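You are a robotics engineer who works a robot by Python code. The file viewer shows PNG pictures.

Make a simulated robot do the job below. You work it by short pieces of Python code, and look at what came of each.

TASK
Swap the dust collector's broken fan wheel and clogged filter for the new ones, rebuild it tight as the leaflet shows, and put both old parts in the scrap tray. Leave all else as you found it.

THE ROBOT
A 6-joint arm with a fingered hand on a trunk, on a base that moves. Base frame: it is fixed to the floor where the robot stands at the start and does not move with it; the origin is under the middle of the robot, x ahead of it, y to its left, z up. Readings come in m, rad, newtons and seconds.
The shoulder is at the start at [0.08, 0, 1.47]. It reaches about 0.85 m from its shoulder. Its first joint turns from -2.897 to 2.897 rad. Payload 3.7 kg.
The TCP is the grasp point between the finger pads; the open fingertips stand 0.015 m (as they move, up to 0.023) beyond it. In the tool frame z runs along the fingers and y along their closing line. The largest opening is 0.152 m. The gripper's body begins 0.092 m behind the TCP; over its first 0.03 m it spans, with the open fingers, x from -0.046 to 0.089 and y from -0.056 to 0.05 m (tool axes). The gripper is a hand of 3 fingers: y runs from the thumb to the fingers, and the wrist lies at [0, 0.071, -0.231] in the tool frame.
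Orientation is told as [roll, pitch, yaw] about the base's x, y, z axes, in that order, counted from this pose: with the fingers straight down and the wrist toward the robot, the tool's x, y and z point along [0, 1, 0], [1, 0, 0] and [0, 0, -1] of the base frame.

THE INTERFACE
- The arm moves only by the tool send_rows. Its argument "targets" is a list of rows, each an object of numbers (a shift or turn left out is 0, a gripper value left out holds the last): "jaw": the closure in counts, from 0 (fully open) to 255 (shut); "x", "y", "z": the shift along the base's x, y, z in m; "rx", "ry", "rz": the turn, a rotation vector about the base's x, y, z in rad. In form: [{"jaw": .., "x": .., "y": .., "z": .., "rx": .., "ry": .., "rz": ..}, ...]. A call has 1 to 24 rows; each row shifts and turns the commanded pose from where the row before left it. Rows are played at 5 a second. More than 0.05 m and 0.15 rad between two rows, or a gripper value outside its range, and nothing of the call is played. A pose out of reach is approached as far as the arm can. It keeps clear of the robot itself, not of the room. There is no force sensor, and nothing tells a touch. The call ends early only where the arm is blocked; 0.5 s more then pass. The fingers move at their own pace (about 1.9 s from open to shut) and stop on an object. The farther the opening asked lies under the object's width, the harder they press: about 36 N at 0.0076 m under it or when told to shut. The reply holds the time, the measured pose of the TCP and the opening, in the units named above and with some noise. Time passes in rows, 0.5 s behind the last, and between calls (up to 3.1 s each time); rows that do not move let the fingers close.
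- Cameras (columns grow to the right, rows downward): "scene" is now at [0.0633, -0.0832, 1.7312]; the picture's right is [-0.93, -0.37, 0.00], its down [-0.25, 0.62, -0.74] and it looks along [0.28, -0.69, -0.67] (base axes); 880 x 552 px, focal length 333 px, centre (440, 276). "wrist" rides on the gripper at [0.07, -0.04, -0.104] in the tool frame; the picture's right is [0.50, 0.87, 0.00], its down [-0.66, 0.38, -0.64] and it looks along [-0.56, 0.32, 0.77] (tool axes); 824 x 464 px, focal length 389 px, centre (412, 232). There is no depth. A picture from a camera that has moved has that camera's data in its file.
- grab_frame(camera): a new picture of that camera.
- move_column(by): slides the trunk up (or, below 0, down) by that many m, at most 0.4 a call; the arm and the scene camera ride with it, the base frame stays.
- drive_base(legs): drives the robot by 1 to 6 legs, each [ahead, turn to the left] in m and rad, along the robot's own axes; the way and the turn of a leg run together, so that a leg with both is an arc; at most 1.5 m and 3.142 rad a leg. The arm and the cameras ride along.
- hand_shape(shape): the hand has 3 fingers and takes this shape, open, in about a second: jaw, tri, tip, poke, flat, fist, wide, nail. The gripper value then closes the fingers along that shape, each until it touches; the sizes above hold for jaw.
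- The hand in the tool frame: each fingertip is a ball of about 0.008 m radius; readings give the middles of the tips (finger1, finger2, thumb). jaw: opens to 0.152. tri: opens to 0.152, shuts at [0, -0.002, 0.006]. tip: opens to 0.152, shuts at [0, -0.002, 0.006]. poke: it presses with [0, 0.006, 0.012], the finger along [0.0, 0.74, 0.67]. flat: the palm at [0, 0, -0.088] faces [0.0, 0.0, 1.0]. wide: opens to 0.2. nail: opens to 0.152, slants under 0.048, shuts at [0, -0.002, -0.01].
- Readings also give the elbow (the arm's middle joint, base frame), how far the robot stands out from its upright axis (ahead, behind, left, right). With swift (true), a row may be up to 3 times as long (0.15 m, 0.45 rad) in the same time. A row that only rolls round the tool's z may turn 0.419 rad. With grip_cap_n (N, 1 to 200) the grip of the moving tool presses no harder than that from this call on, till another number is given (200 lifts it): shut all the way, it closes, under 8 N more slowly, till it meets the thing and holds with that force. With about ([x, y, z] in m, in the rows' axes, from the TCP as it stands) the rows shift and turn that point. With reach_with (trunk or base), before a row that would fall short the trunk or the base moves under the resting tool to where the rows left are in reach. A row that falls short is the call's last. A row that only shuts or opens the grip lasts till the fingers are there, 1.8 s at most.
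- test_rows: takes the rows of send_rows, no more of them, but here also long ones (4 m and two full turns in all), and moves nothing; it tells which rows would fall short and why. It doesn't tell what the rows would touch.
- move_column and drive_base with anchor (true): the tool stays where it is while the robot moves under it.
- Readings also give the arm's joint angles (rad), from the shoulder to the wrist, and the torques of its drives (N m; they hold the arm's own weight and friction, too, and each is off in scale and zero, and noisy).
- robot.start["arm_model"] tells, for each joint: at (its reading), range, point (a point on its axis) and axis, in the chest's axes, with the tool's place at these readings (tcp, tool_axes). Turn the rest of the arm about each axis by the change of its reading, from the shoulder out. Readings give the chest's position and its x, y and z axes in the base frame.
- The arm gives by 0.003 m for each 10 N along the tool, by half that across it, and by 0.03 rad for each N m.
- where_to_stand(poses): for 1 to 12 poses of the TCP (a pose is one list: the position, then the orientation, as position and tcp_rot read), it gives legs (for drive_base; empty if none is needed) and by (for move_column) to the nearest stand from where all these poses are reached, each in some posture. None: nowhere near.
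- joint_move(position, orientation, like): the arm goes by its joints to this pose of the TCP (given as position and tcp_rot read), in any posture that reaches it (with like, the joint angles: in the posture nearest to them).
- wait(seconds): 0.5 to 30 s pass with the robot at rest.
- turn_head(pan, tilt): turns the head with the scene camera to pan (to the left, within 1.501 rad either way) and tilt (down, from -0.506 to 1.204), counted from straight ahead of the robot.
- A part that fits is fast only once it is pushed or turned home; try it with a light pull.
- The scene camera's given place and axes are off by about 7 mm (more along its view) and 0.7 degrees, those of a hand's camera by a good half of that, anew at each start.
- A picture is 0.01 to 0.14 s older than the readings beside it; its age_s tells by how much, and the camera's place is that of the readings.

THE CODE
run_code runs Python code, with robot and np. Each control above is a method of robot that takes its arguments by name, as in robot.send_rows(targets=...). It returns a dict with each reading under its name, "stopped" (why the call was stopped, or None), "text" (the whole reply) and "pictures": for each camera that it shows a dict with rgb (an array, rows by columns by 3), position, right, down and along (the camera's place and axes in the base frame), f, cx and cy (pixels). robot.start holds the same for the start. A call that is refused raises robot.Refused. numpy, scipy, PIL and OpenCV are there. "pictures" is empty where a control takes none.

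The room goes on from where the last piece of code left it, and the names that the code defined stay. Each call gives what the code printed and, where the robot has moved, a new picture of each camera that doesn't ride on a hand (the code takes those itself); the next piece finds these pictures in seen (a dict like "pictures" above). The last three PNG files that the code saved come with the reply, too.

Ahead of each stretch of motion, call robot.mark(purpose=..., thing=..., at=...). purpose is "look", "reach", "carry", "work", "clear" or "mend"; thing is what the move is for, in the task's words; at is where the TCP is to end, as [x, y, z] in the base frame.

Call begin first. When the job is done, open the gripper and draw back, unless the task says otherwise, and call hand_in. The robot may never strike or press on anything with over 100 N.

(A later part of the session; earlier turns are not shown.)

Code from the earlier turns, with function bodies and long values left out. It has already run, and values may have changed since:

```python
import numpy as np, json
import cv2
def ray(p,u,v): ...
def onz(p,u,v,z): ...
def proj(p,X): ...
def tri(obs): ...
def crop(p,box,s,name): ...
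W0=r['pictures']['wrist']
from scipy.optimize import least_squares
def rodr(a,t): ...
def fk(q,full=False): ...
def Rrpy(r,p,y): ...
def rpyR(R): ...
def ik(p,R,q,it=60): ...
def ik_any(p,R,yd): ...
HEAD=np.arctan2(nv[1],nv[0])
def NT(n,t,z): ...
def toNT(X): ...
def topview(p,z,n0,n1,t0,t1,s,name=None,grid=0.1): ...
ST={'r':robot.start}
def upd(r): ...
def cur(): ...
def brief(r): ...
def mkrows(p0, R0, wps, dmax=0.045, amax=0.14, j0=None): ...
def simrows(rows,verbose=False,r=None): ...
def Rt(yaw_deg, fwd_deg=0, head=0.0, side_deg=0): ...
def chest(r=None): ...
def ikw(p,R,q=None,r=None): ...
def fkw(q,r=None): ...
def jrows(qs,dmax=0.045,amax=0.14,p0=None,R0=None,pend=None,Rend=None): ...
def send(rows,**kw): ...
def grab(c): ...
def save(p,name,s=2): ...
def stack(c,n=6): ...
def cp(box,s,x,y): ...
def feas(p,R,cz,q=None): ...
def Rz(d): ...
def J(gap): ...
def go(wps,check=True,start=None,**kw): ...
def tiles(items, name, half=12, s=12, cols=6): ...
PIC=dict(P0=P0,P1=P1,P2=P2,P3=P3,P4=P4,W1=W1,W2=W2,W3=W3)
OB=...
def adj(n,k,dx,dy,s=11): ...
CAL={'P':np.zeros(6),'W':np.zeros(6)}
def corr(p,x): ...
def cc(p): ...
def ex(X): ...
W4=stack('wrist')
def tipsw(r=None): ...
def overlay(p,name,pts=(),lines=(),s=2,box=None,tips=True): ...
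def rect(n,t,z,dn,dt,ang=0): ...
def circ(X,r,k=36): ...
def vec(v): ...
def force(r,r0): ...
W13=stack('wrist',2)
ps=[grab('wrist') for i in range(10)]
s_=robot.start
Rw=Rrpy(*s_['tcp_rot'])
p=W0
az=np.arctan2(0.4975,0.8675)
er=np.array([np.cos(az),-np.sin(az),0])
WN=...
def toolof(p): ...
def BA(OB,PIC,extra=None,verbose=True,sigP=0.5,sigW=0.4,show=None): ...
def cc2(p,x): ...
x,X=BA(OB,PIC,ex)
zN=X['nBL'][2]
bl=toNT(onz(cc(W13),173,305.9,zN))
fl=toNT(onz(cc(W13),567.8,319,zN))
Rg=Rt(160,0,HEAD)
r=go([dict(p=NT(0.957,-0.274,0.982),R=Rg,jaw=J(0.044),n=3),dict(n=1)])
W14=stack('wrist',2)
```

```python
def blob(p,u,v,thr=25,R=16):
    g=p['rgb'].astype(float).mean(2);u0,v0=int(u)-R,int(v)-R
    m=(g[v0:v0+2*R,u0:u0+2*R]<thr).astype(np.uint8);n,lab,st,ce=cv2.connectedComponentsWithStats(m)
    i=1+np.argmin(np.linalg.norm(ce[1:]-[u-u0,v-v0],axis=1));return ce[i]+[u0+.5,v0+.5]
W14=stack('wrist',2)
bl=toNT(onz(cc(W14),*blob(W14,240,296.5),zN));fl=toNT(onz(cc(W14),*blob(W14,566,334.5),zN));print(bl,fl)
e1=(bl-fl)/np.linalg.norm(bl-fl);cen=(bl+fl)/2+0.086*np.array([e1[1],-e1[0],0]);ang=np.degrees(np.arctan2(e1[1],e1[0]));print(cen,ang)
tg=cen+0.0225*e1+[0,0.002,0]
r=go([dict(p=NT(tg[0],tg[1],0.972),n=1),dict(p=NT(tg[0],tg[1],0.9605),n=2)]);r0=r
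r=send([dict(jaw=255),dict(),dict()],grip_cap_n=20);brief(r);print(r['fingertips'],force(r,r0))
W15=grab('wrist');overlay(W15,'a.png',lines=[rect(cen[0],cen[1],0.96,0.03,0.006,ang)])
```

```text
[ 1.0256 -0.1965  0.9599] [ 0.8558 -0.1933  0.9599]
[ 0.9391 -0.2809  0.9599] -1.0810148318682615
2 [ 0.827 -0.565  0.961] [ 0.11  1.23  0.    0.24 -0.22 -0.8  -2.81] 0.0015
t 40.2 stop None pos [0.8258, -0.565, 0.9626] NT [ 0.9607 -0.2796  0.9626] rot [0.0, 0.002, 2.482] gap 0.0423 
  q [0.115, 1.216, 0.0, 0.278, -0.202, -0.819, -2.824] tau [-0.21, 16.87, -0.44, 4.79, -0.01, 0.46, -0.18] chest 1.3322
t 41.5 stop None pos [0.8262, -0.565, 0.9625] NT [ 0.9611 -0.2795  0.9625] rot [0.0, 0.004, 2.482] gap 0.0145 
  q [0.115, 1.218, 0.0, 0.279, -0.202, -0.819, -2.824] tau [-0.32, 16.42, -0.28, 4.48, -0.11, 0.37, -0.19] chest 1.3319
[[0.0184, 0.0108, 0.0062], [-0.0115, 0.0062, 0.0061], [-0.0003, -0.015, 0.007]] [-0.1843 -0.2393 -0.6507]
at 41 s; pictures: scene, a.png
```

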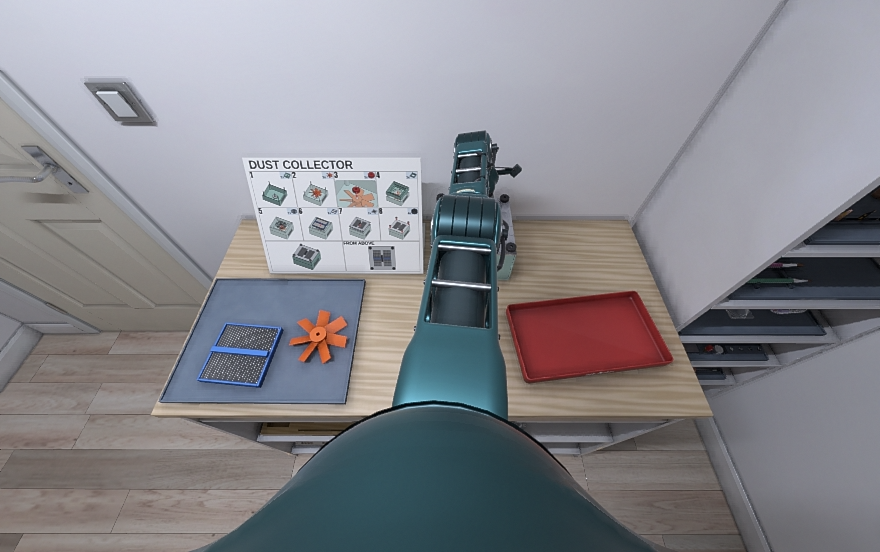

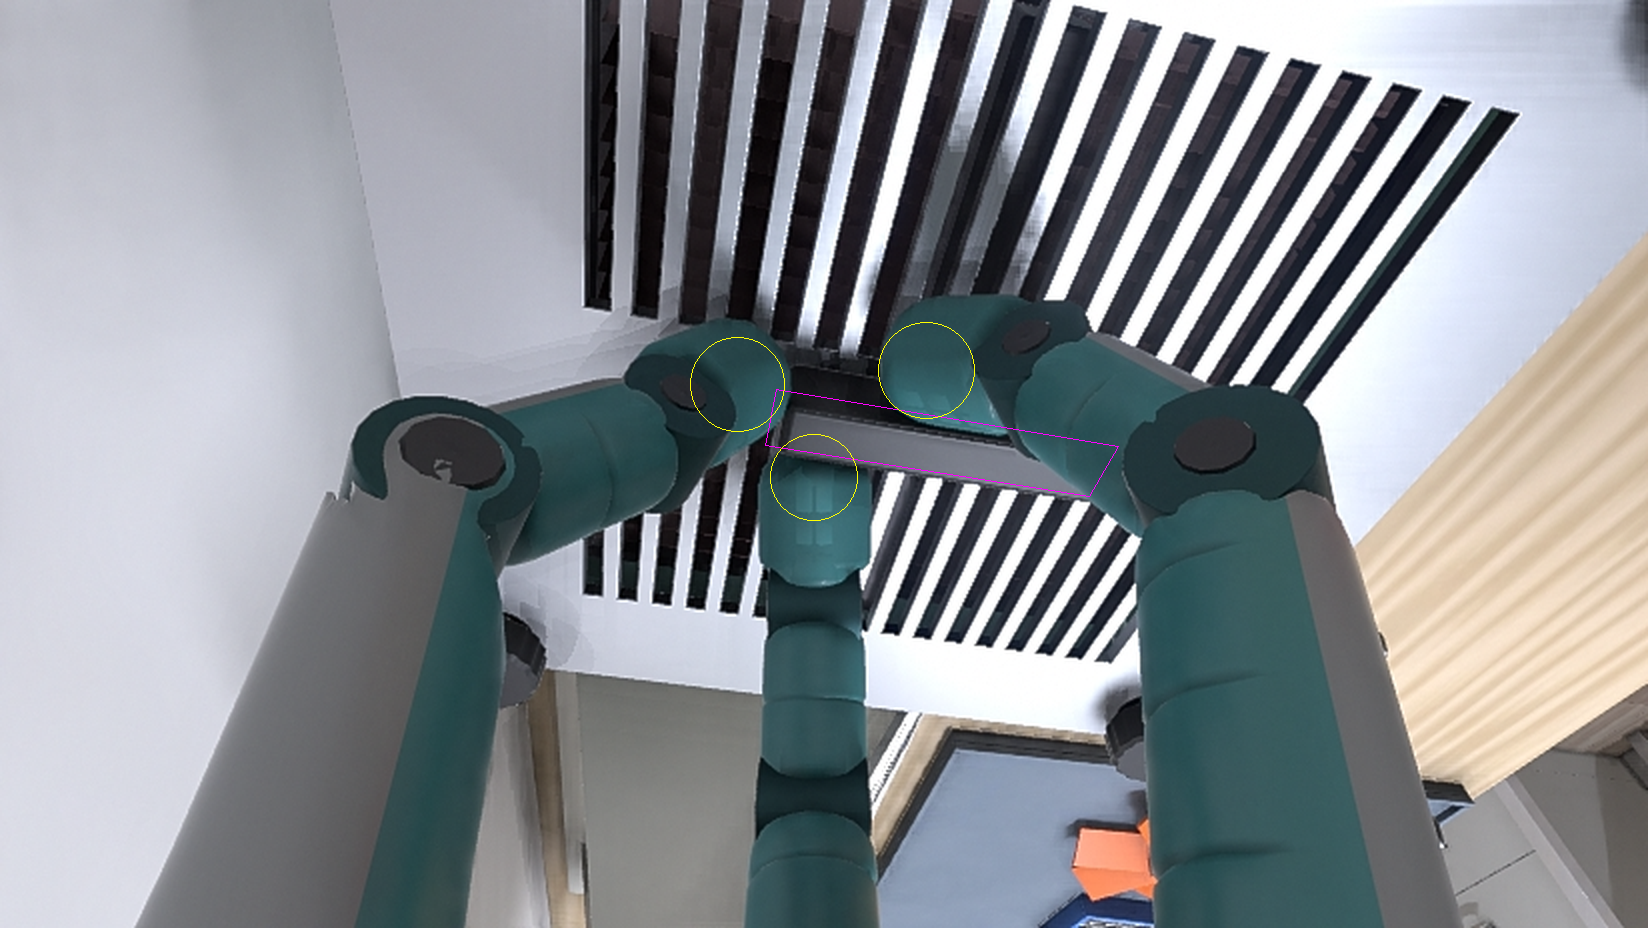

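```python
robot.mark(purpose='carry',thing='dust collector',at=list(map(float,NT(0.748,-0.243,0.961))))
r=send([vec(NT(-0.006,0.001,0))]+[vec(NT(-0.011,0.002,0))]*4);brief(r);print(r['fingertips'],force(r,r0))
W16=grab('wrist');save(W16,'a.png')
```

```text
t 43.0 stop None pos [0.7862, -0.5419, 0.9752] NT [ 0.9159 -0.27    0.9752] rot [-0.003, 0.027, 2.479] gap 0.0038 
  q [0.105, 0.878, 0.0, 1.058, -0.169, -1.232, -2.901] tau [-0.34, 2.86, -0.3, -2.05, 0.29, -2.02, -0.24] chest 1.332
[[0.0092, 0.0045, 0.0048], [-0.0104, 0.0057, 0.0055], [-0.0005, -0.0064, 0.0054]] [ -4.5078   0.6503 -19.1032]
at 43 s; pictures: scene, a.png
```

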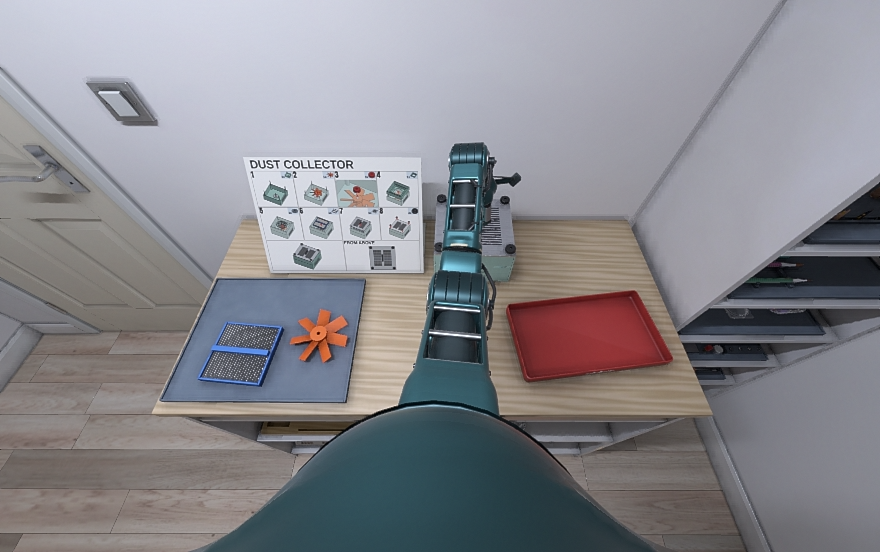

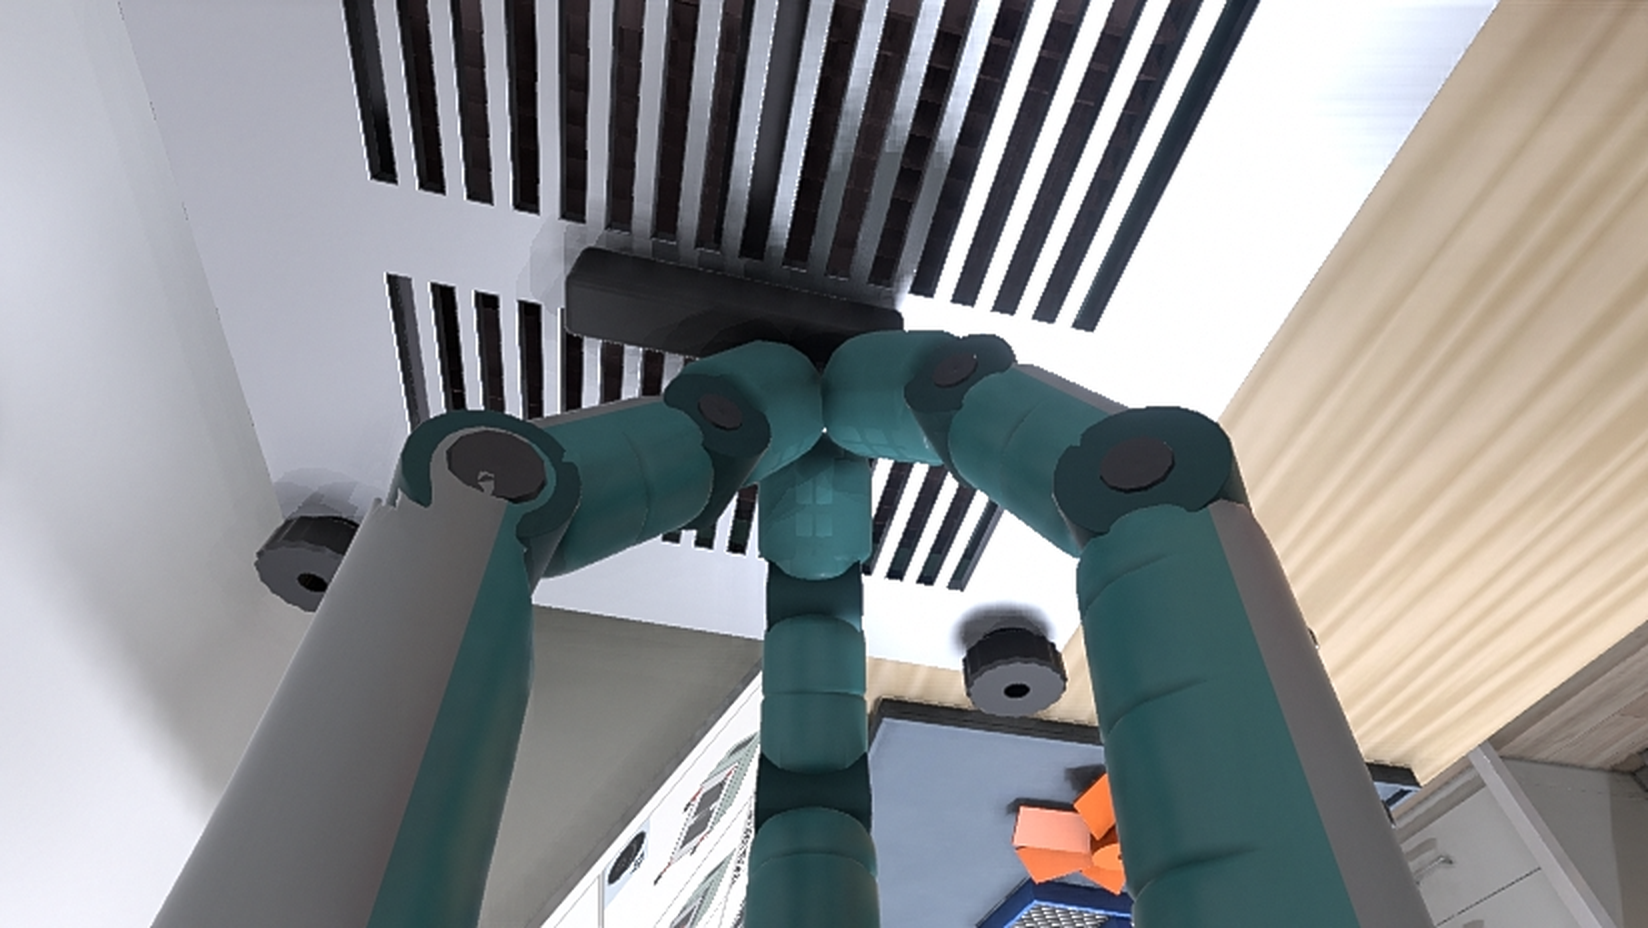

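```python
robot.mark(purpose='mend',thing='dust collector',at=list(map(float,NT(0.91,-0.27,1.01))))
r=send([dict(z=0.025),dict(z=0.025,jaw=J(0.08)),dict(),dict()]);brief(r)
W17=stack('wrist',3);P5=stack('scene',4)
overlay(W17,'a.png',pts=[X['nBL'],X['nFL'],X['matBR']],lines=[rect(0.9425,-0.2752,0.96,0.03,0.006,0)])
overlay(P5,'b.png',pts=[X[k] for k in('nBL','nFL','nBR','nFR','matBR','hub','lfTR')],s=6,box=(340,160,560,320),tips=False)
print(r['robot x, y, heading'],r['chest position'],r['chest axes'])
```

```text
t 44.3 stop None pos [0.7825, -0.5409, 1.0111] NT [ 0.9121 -0.2702  1.0111] rot [0.001, -0.005, 2.477] gap 0.0773 
  q [0.108, 0.918, 0.0, 1.129, -0.159, -1.37, -2.923] tau [-0.11, 17.86, 0.08, 5.79, -0.11, 0.81, -0.17] chest 1.3313
[0.1558, -0.253, -0.312] [0.1571, -0.252, 1.3313] [[0.951, -0.3091, 0.0], [0.3091, 0.951, 0.0], [0.0, 0.0, 1.0]]
at 44 s; pictures: scene, a.png, b.png
```

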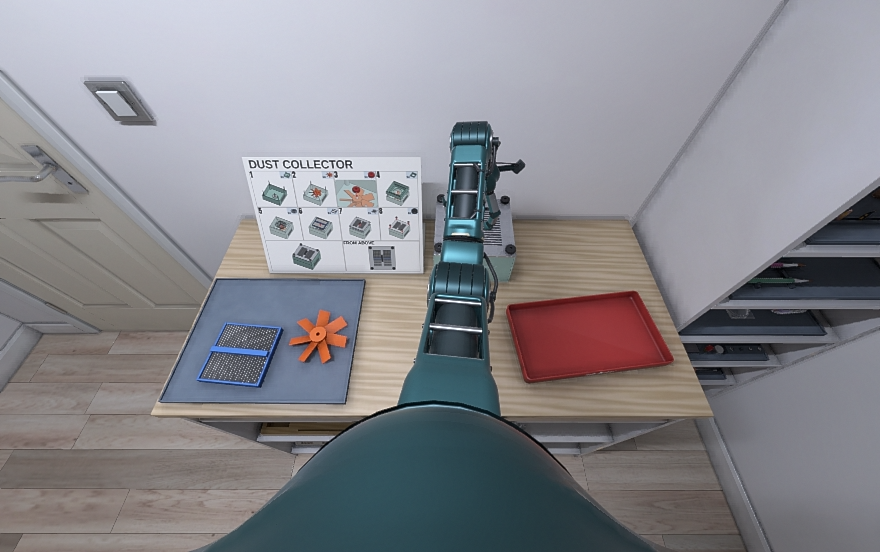

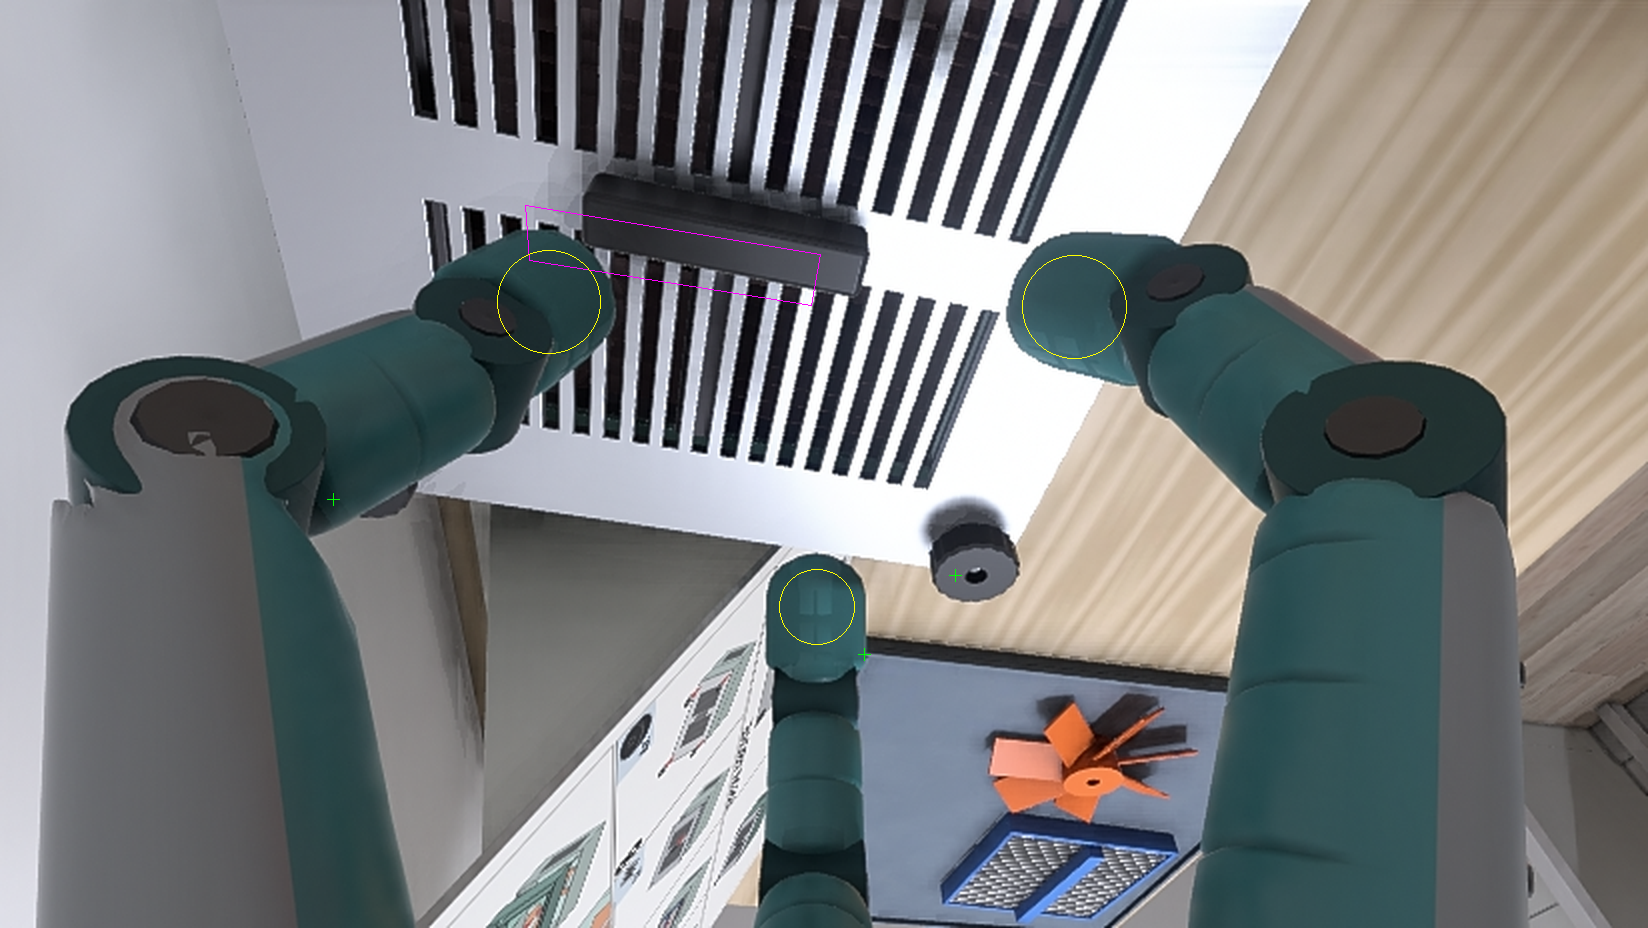

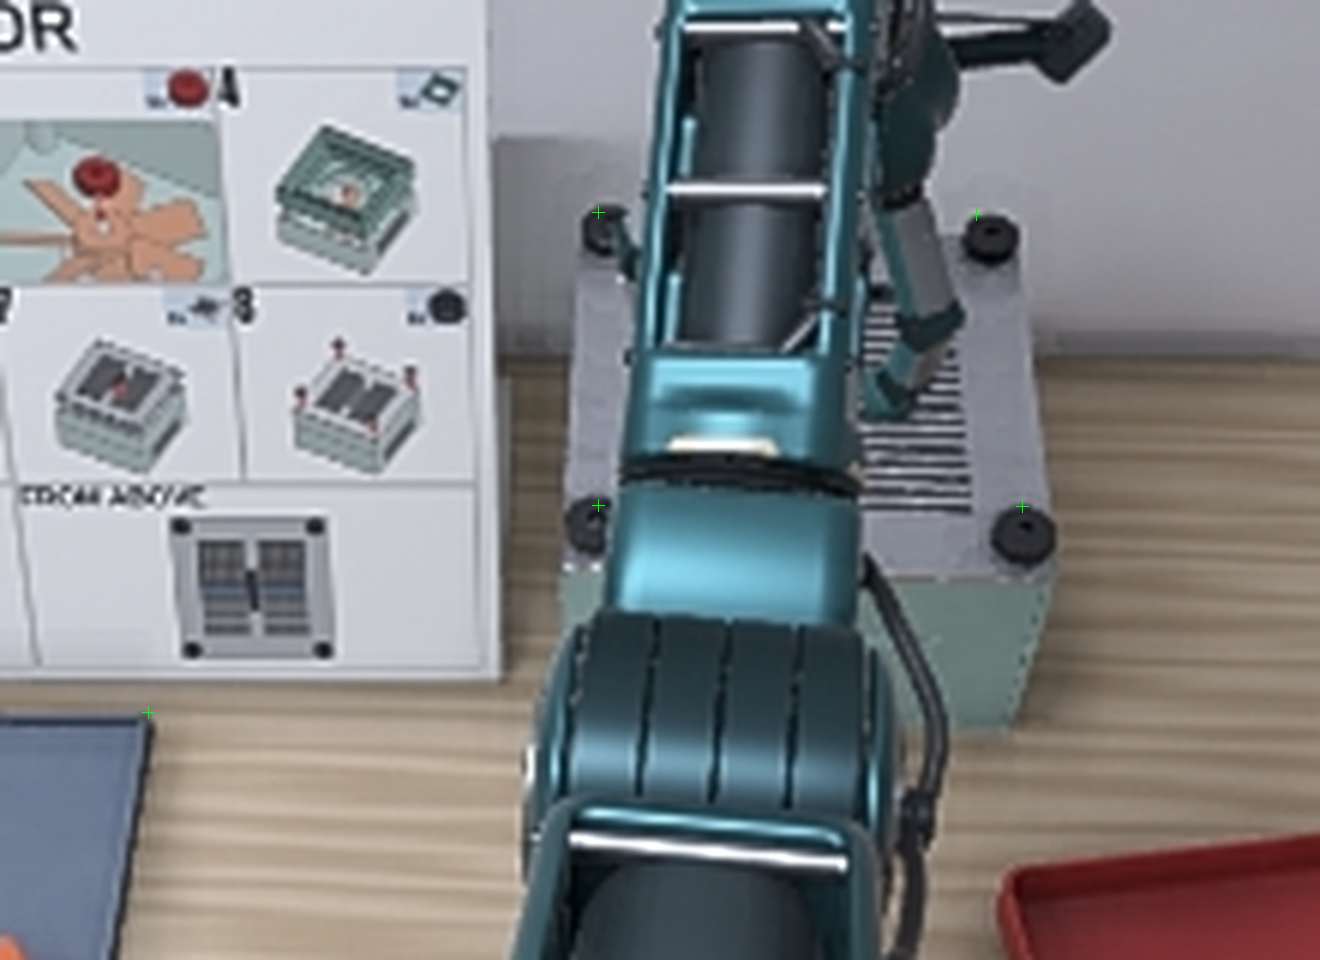

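```python
w=cc(W17)
fl=toNT(onz(w,488,287.7,zN));print(fl)
a=toNT(onz(w,586/2,245/2,0.96));b=toNT(onz(w,856/2,293/2,0.96));print(a,b)
e=[toNT(onz(w,u/2,v/2,0.9465)) for u,v in((420,493),(930,567))];print(e,np.degrees(np.arctan2(*(e[0]-e[1])[1::-1])))
p5=cc(P5);print([toNT(onz(p5,u,v,zN)) for u,v in((510.7,248.4),(505.3,199.0))])
print('table back edge',[toNT(onz(p5,u,v,0.833)) for u,v in((540,219.5),(600,219.5))], 'wall/table',toNT(onz(cc(W4),640/2,690/2,0.833)))
print('tray',[toNT(onz(p5,u,v,0.853)) for u,v in((506,306),(639,291),(674,362),(525,383))])
```

```text
[ 0.8503 -0.1904  0.9599]
[ 0.9607 -0.2748  0.96  ] [ 0.9034 -0.2738  0.96  ]
[array([ 1.0125, -0.1824,  0.9465]), array([ 0.8593, -0.1774,  0.9465])] -1.844677050580538
[array([ 0.8431, -0.3587,  0.9599]), array([ 1.0144, -0.3653,  0.9599])]
table back edge [array([ 1.063, -0.498,  0.833]), array([ 1.0627, -0.6826,  0.833 ])] wall/table [1.0483 0.0284 0.833 ]
tray [array([ 0.7465, -0.3538,  0.853 ]), array([ 0.79  , -0.6991,  0.853 ]), array([ 0.6023, -0.7129,  0.853 ]), array([ 0.556 , -0.3729,  0.853 ])]
at 44 s; pictures: none, as the robot has not moved
```

```python
robot.mark(purpose='mend',thing='dust collector (lid handle)',at=list(map(float,NT(0.9415,-0.2718,0.96))))
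r=go([dict(p=NT(0.942,-0.2718,0.985),R=Rg,jaw=J(0.056),n=3),dict(p=NT(0.942,-0.2718,0.959),n=3)],grip_cap_n=200);r0=r
print([toNT(a) for a in tipsw()])
W18=grab('wrist');overlay(W18,'a.png',lines=[rect(0.9327,-0.279,0.96,0.03,0.006,-1.85)],s=1.5)
robot.mark(purpose='carry',thing='dust collector',at=list(map(float,NT(0.8,-0.265,0.961))))
for i in range(2):
    r=send([vec(NT(-0.005,0,0))]*3);brief(r);print([toNT(a) for a in tipsw()],force(r,r0))
    if r['position'][2]>0.966: break
W19=grab('wrist');overlay(W19,'b.png',lines=[rect(0.9327,-0.279,0.96,0.03,0.006,-1.85)],s=1.5)
```

```text
t 45.8 stop None pos [0.8106, -0.5513, 0.9609] NT [ 0.942  -0.2714  0.9609] rot [-0.001, 0.007, 2.48] gap 0.0558 
  q [0.103, 1.012, 0.0, 0.733, -0.182, -1.063, -2.864] tau [0.05, 14.37, -0.22, 3.43, 0.09, 0.41, -0.19] chest 1.3308
[array([ 0.9143, -0.2944,  0.9553]), array([ 0.9358, -0.2346,  0.9556]), array([ 0.9763, -0.2835,  0.9548])]
t 46.9 stop None pos [0.8009, -0.5489, 0.9613] NT [ 0.932  -0.2721  0.9613] rot [-0.002, 0.011, 2.478] gap 0.0563 
  q [0.106, 0.941, 0.0, 0.892, -0.169, -1.143, -2.883] tau [0.61, 13.23, -0.24, 2.91, -0.25, -0.53, -0.32] chest 1.3309
[array([ 0.9056, -0.2952,  0.9549]), array([ 0.9266, -0.2384,  0.9562]), array([ 0.9686, -0.2858,  0.955 ])] [-4.2963 -0.5462  0.8147]
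t 48.0 stop None pos [0.7882, -0.5526, 0.9676] NT [ 0.9211 -0.2796  0.9676] rot [0.0, 0.027, 2.486] gap 0.042 
  q [0.115, 0.878, 0.0, 1.042, -0.159, -1.21, -2.918] tau [-3.89, 2.87, -0.21, -0.65, 0.98, -2.74, -0.06] chest 1.3311
[array([ 0.9136, -0.2867,  0.9708]), array([ 0.9205, -0.2773,  0.9754]), array([ 0.9421, -0.2872,  0.9666])] [-10.5174   5.2775  -8.8069]
at 48 s; pictures: scene, a.png, b.png
```

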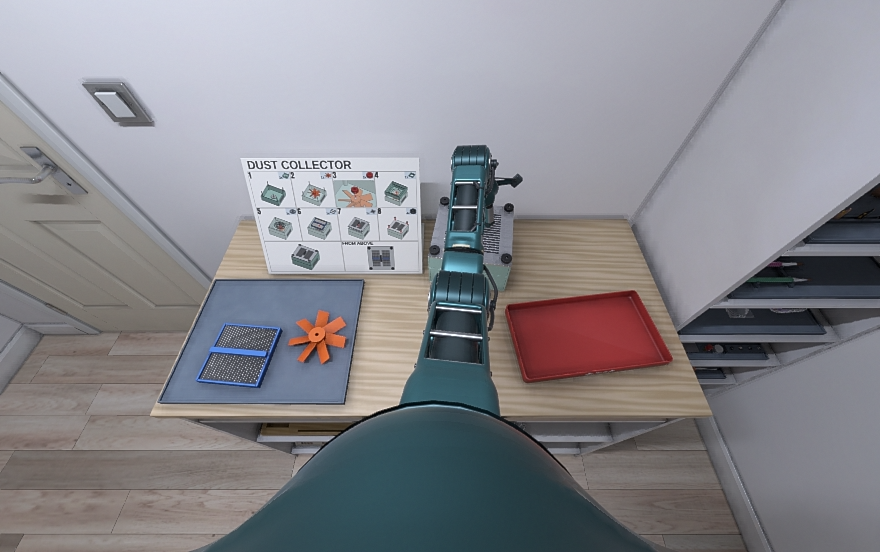

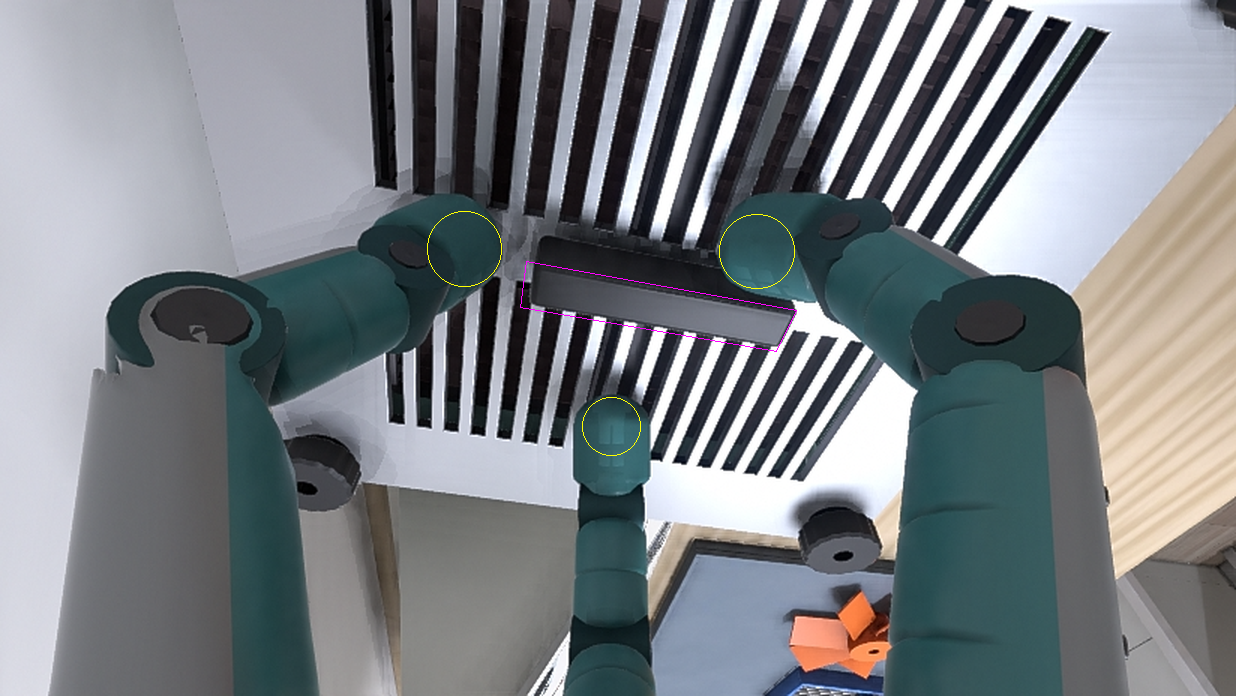

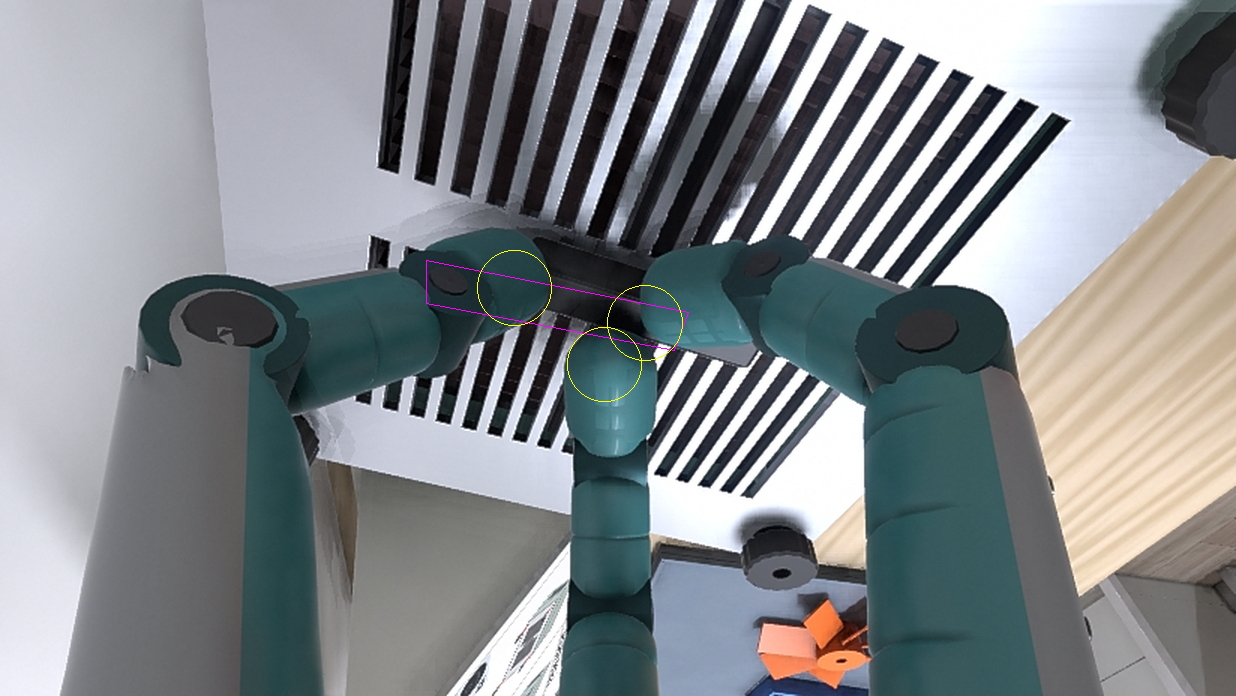

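```python
robot.mark(purpose='mend',thing='dust collector (lid handle)',at=list(map(float,NT(0.905,-0.27,0.99))))
r=send([vec(NT(0.003,0,0.015)),dict(z=0.015,jaw=J(0.084)),dict(),dict()]);brief(r);print(r['fingertips'])
W20=stack('wrist',3);P6=stack('scene',3)
save(W20,'a.png');crop(P6,(400,170,560,320),6,'b.png')
```

```text
t 49.4 stop None pos [0.7855, -0.5435, 0.986] NT [ 0.9157 -0.2718  0.986 ] rot [-0.001, 0.002, 2.48] gap 0.0552 
  q [0.11, 0.901, 0.0, 1.073, -0.159, -1.292, -2.913] tau [0.1, 17.93, -0.16, 5.84, -0.12, 0.8, -0.17] chest 1.3301
[[0.0319, 0.0183, 0.0075], [-0.0317, 0.0183, 0.0063], [-0.0004, -0.036, 0.0063]]
at 50 s; pictures: scene, a.png, b.png
```

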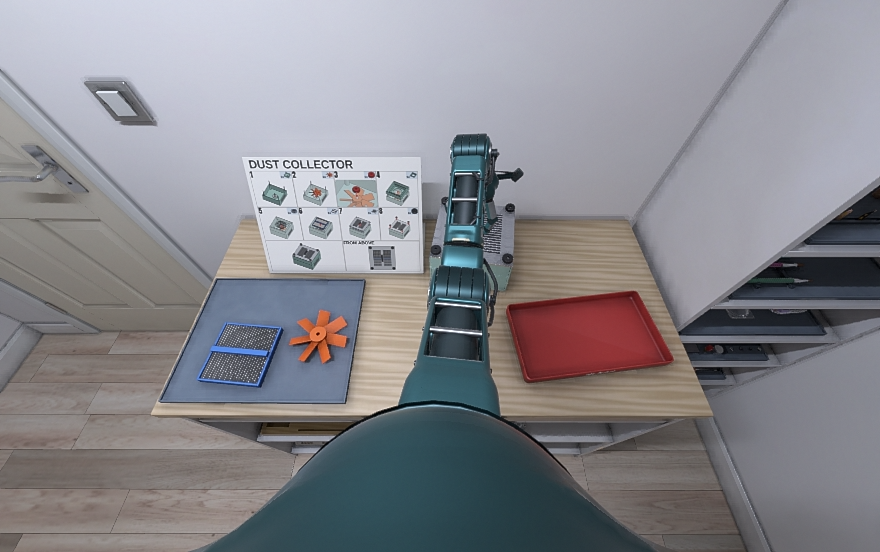

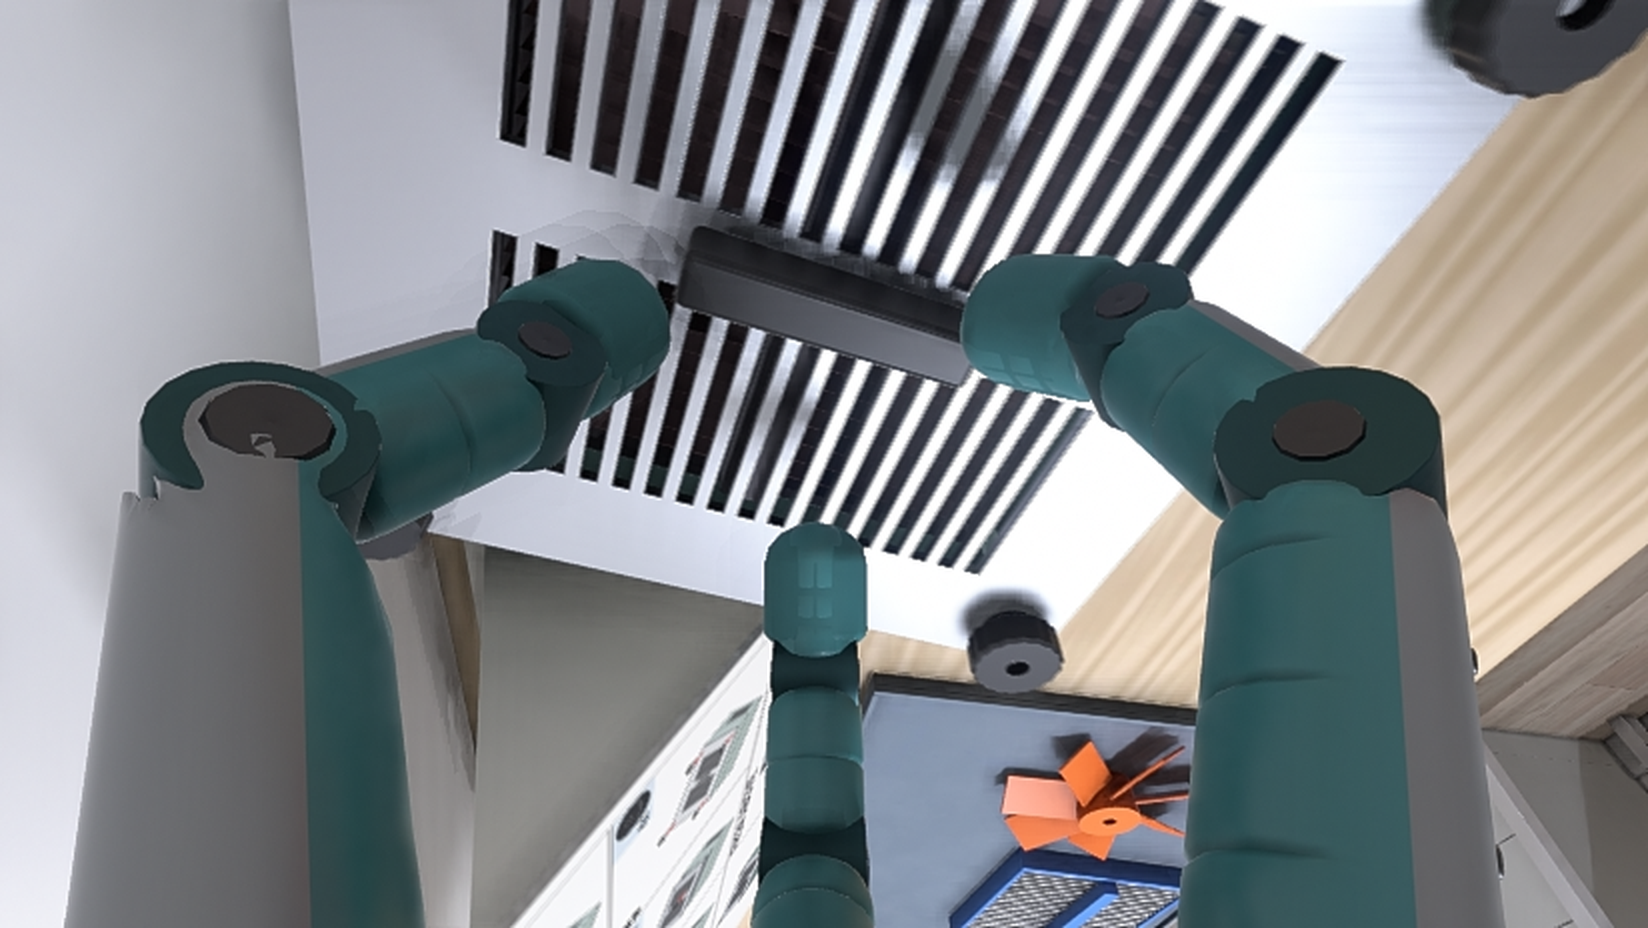

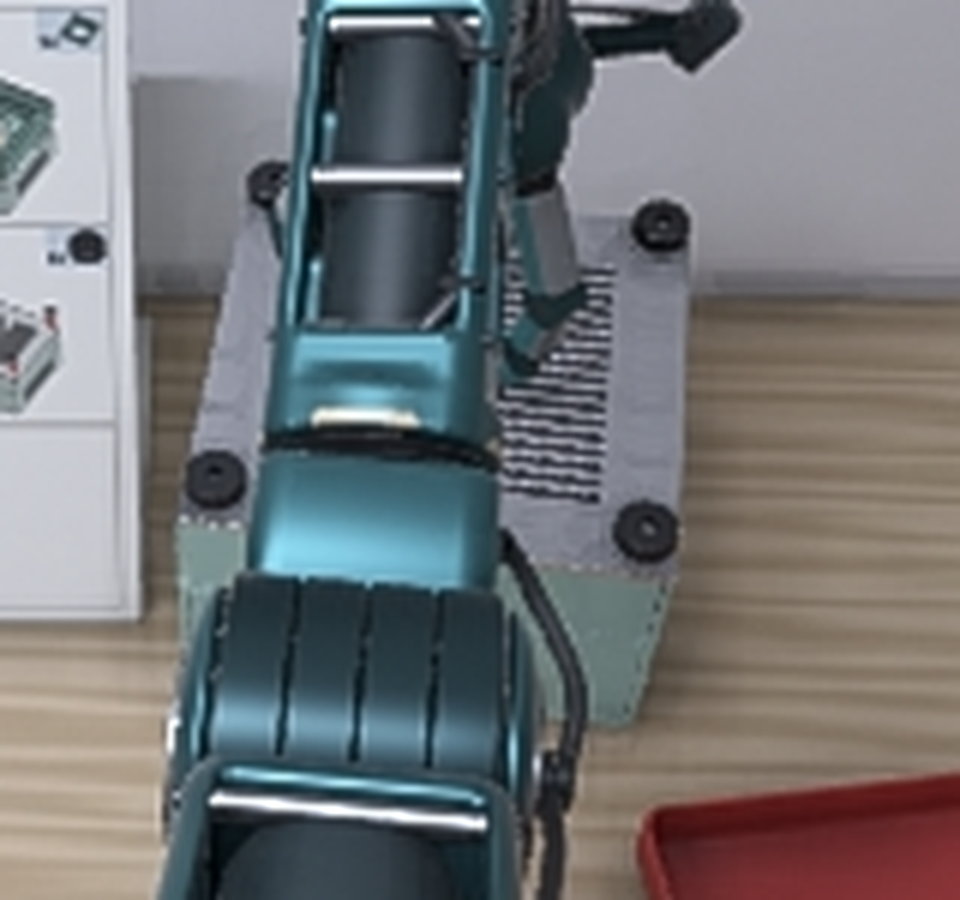

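```python
r=upd(robot.wait(seconds=0.5));brief(r);print(r['fingertips'])
W21=stack('wrist',3);w=cc(W21);save(W21,'a.png')
p6=cc(P6);N=[toNT(onz(p6,400+u/6,170+v/6,zN)) for u,v in((270,180),(661,220),(215,473),(646,527))];print(N)
print(toNT(onz(w,*blob(W21,508,334),zN)))
e=[toNT(onz(cc(W20),u/2,v/2,0.9465)) for u,v in((432,534),(965,648))];print(e,np.degrees(np.arctan2(*(e[0]-e[1])[1::-1])))
```

```text
t 52.9 stop None pos [0.785, -0.5434, 0.9863] NT [ 0.9152 -0.2718  0.9863] rot [-0.001, 0.002, 2.48] gap 0.0554 
  q [0.11, 0.901, 0.0, 1.073, -0.159, -1.292, -2.913] tau [-0.08, 17.4, -0.4, 6.0, -0.13, 0.78, -0.19] chest 1.3315
[[0.0319, 0.0183, 0.0075], [-0.0317, 0.0183, 0.0063], [-0.0004, -0.036, 0.0063]]
[array([ 1.0108, -0.2036,  0.9599]), array([ 0.9851, -0.3747,  0.9599]), array([ 0.842 , -0.1801,  0.9599]), array([ 0.8146, -0.3481,  0.9599])]
[ 0.8412 -0.1804  0.9599]
[array([ 1.0026, -0.1918,  0.9465]), array([ 0.8513, -0.1697,  0.9465])] -8.30142327280812
at 53 s; pictures: scene, a.png
```

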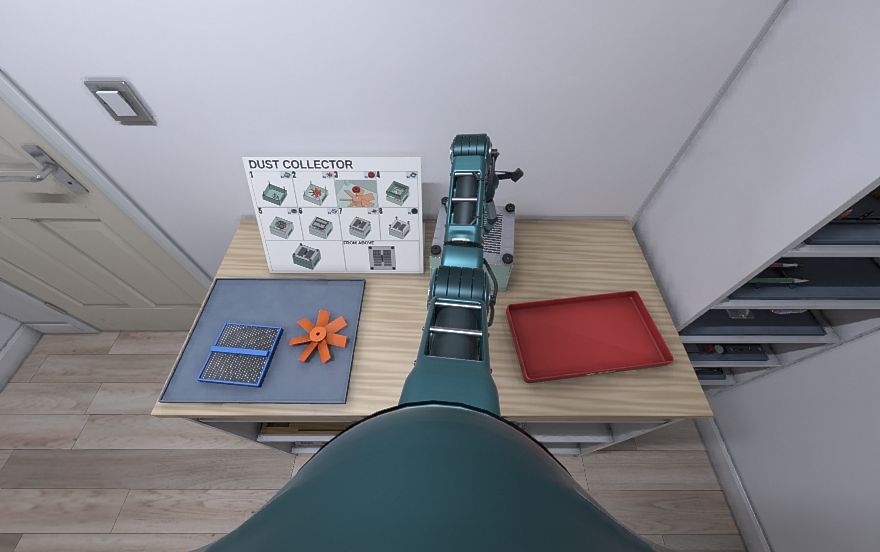

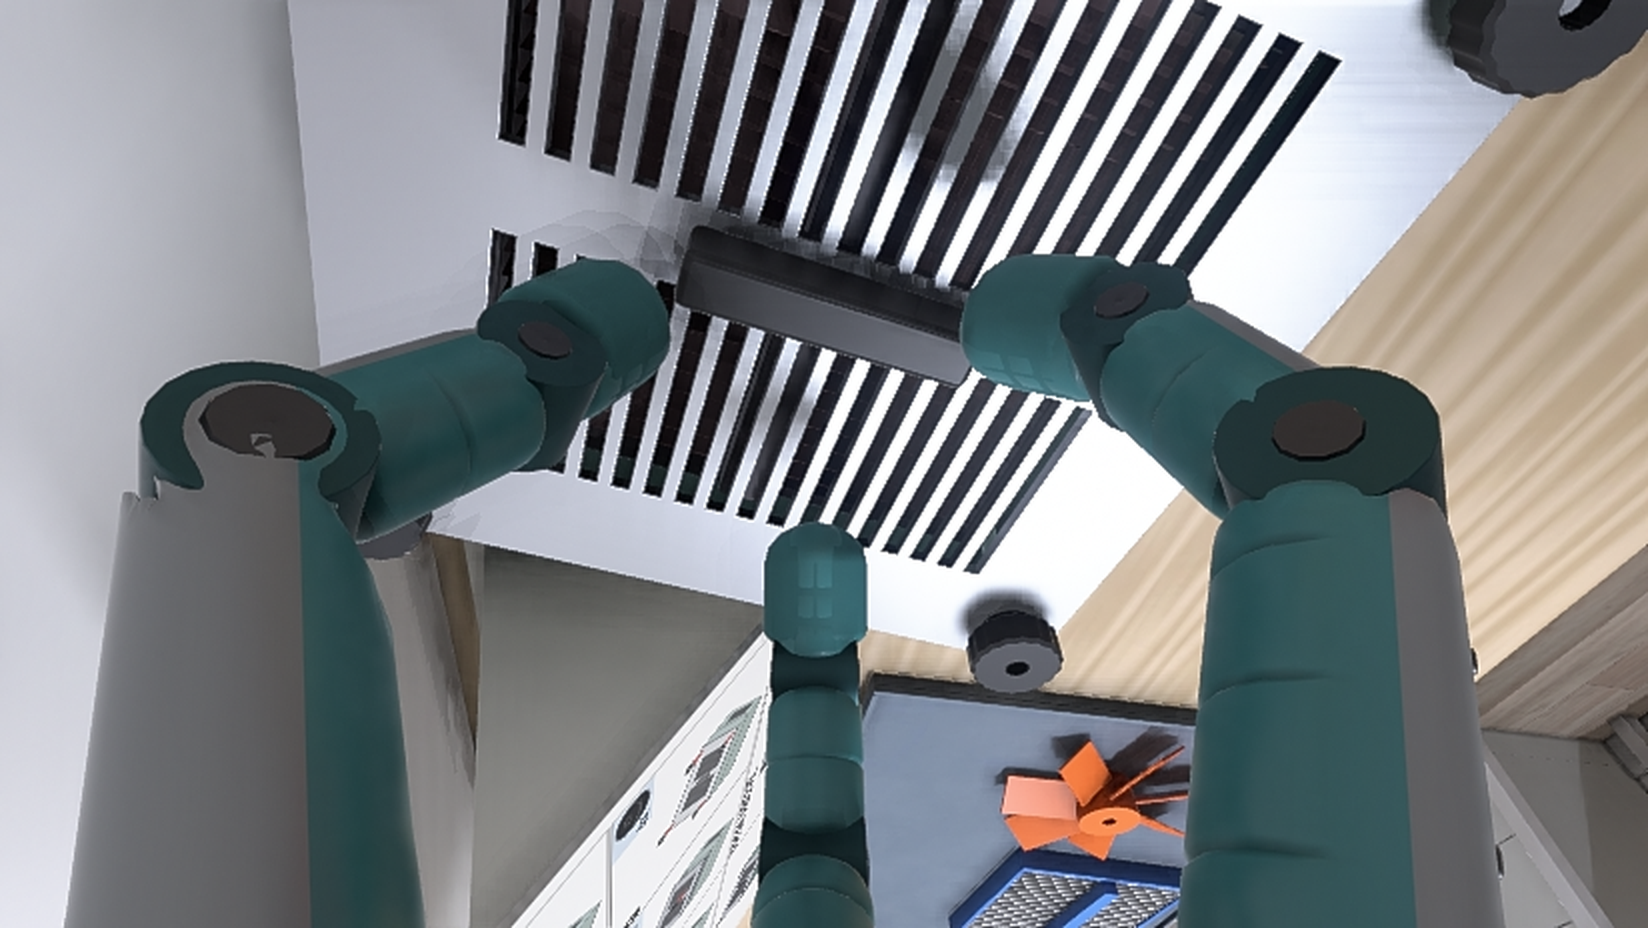

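```python
Rk=Rt(160,-2,HEAD)
e1=np.array([0.989,-0.146,0]);E1=NT(*e1)
thumb=NT(0.9546,-0.2848,0.9567);tg=thumb-Rk@np.array([0,-0.05,0.006]);print(toNT(tg))
robot.mark(purpose='mend',thing='dust collector (lid handle)',at=list(map(float,tg)))
r=go([dict(p=tg+[0,0,0.02],R=Rk,jaw=J(0.085),n=3)])
print(r['fingertips'])
assert r['finger_gap']>0.08
r=go([dict(p=tg,n=3)]);r0=r;print([toNT(a) for a in tipsw()])
robot.mark(purpose='carry',thing='dust collector',at=list(map(float,tg-0.2*E1)))
for i in range(2):
    r=send([vec(-0.005*E1)]*3);brief(r);print([toNT(a) for a in tipsw()],force(r,r0))
    if r['position'][2]>0.969 or r['finger_gap']<0.078: break
W22=grab('wrist');overlay(W22,'a.png',lines=[rect(0.9131,-0.2766,0.96,0.03,0.006,-8.4)],s=1.5)
```

```text
[ 0.9079 -0.2677  0.9643]
t 54.4 stop None pos [0.7788, -0.5354, 0.9838] NT [ 0.9068 -0.2662  0.9838] rot [0.012, -0.033, 2.471] gap 0.0845 
  q [0.101, 0.904, 0.0, 1.068, -0.173, -1.328, -2.902] tau [-0.19, 17.94, -0.16, 5.81, -0.19, 0.7, -0.15] chest 1.3315
[[0.0439, 0.0251, 0.006], [-0.0434, 0.0247, 0.0064], [-0.0009, -0.0508, 0.0063]]
t 55.4 stop None pos [0.7791, -0.5378, 0.9662] NT [ 0.9079 -0.2683  0.9662] rot [0.012, -0.033, 2.47] gap 0.0843 
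  q [0.103, 0.89, 0.0, 1.028, -0.175, -1.274, -2.896] tau [-0.11, 17.07, -0.27, 5.9, -0.15, 0.86, -0.19] chest 1.3315
[array([ 0.8689, -0.3008,  0.9616]), array([ 0.8996, -0.2191,  0.9601]), array([ 0.9556, -0.2851,  0.9582])]
t 56.5 stop None pos [0.7679, -0.534, 0.9659] NT [ 0.896  -0.2682  0.9659] rot [0.012, -0.027, 2.473] gap 0.0904 
  q [0.101, 0.834, 0.0, 1.145, -0.171, -1.326, -2.906] tau [0.04, 14.6, -0.43, 4.37, -0.14, -0.67, -0.26] chest 1.3303
[array([ 0.8572, -0.3008,  0.9611]), array([ 0.8876, -0.219 ,  0.9596]), array([ 0.9483, -0.2881,  0.9587])] [-6.0815  0.8856 -1.1436]
t 57.6 stop None pos [0.7556, -0.5273, 0.9713] NT [ 0.8823 -0.2657  0.9713] rot [0.011, -0.015, 2.475] gap 0.0856 
  q [0.101, 0.785, 0.0, 1.258, -0.168, -1.381, -2.92] tau [-0.1, 10.52, -0.32, 2.99, -0.16, -1.35, -0.22] chest 1.3314
[array([ 0.8435, -0.2984,  0.9662]), array([ 0.8738, -0.2165,  0.9648]), array([ 0.931 , -0.2835,  0.9645])] [-7.5073  1.0385 -6.1679]
at 58 s; pictures: scene, a.png
```

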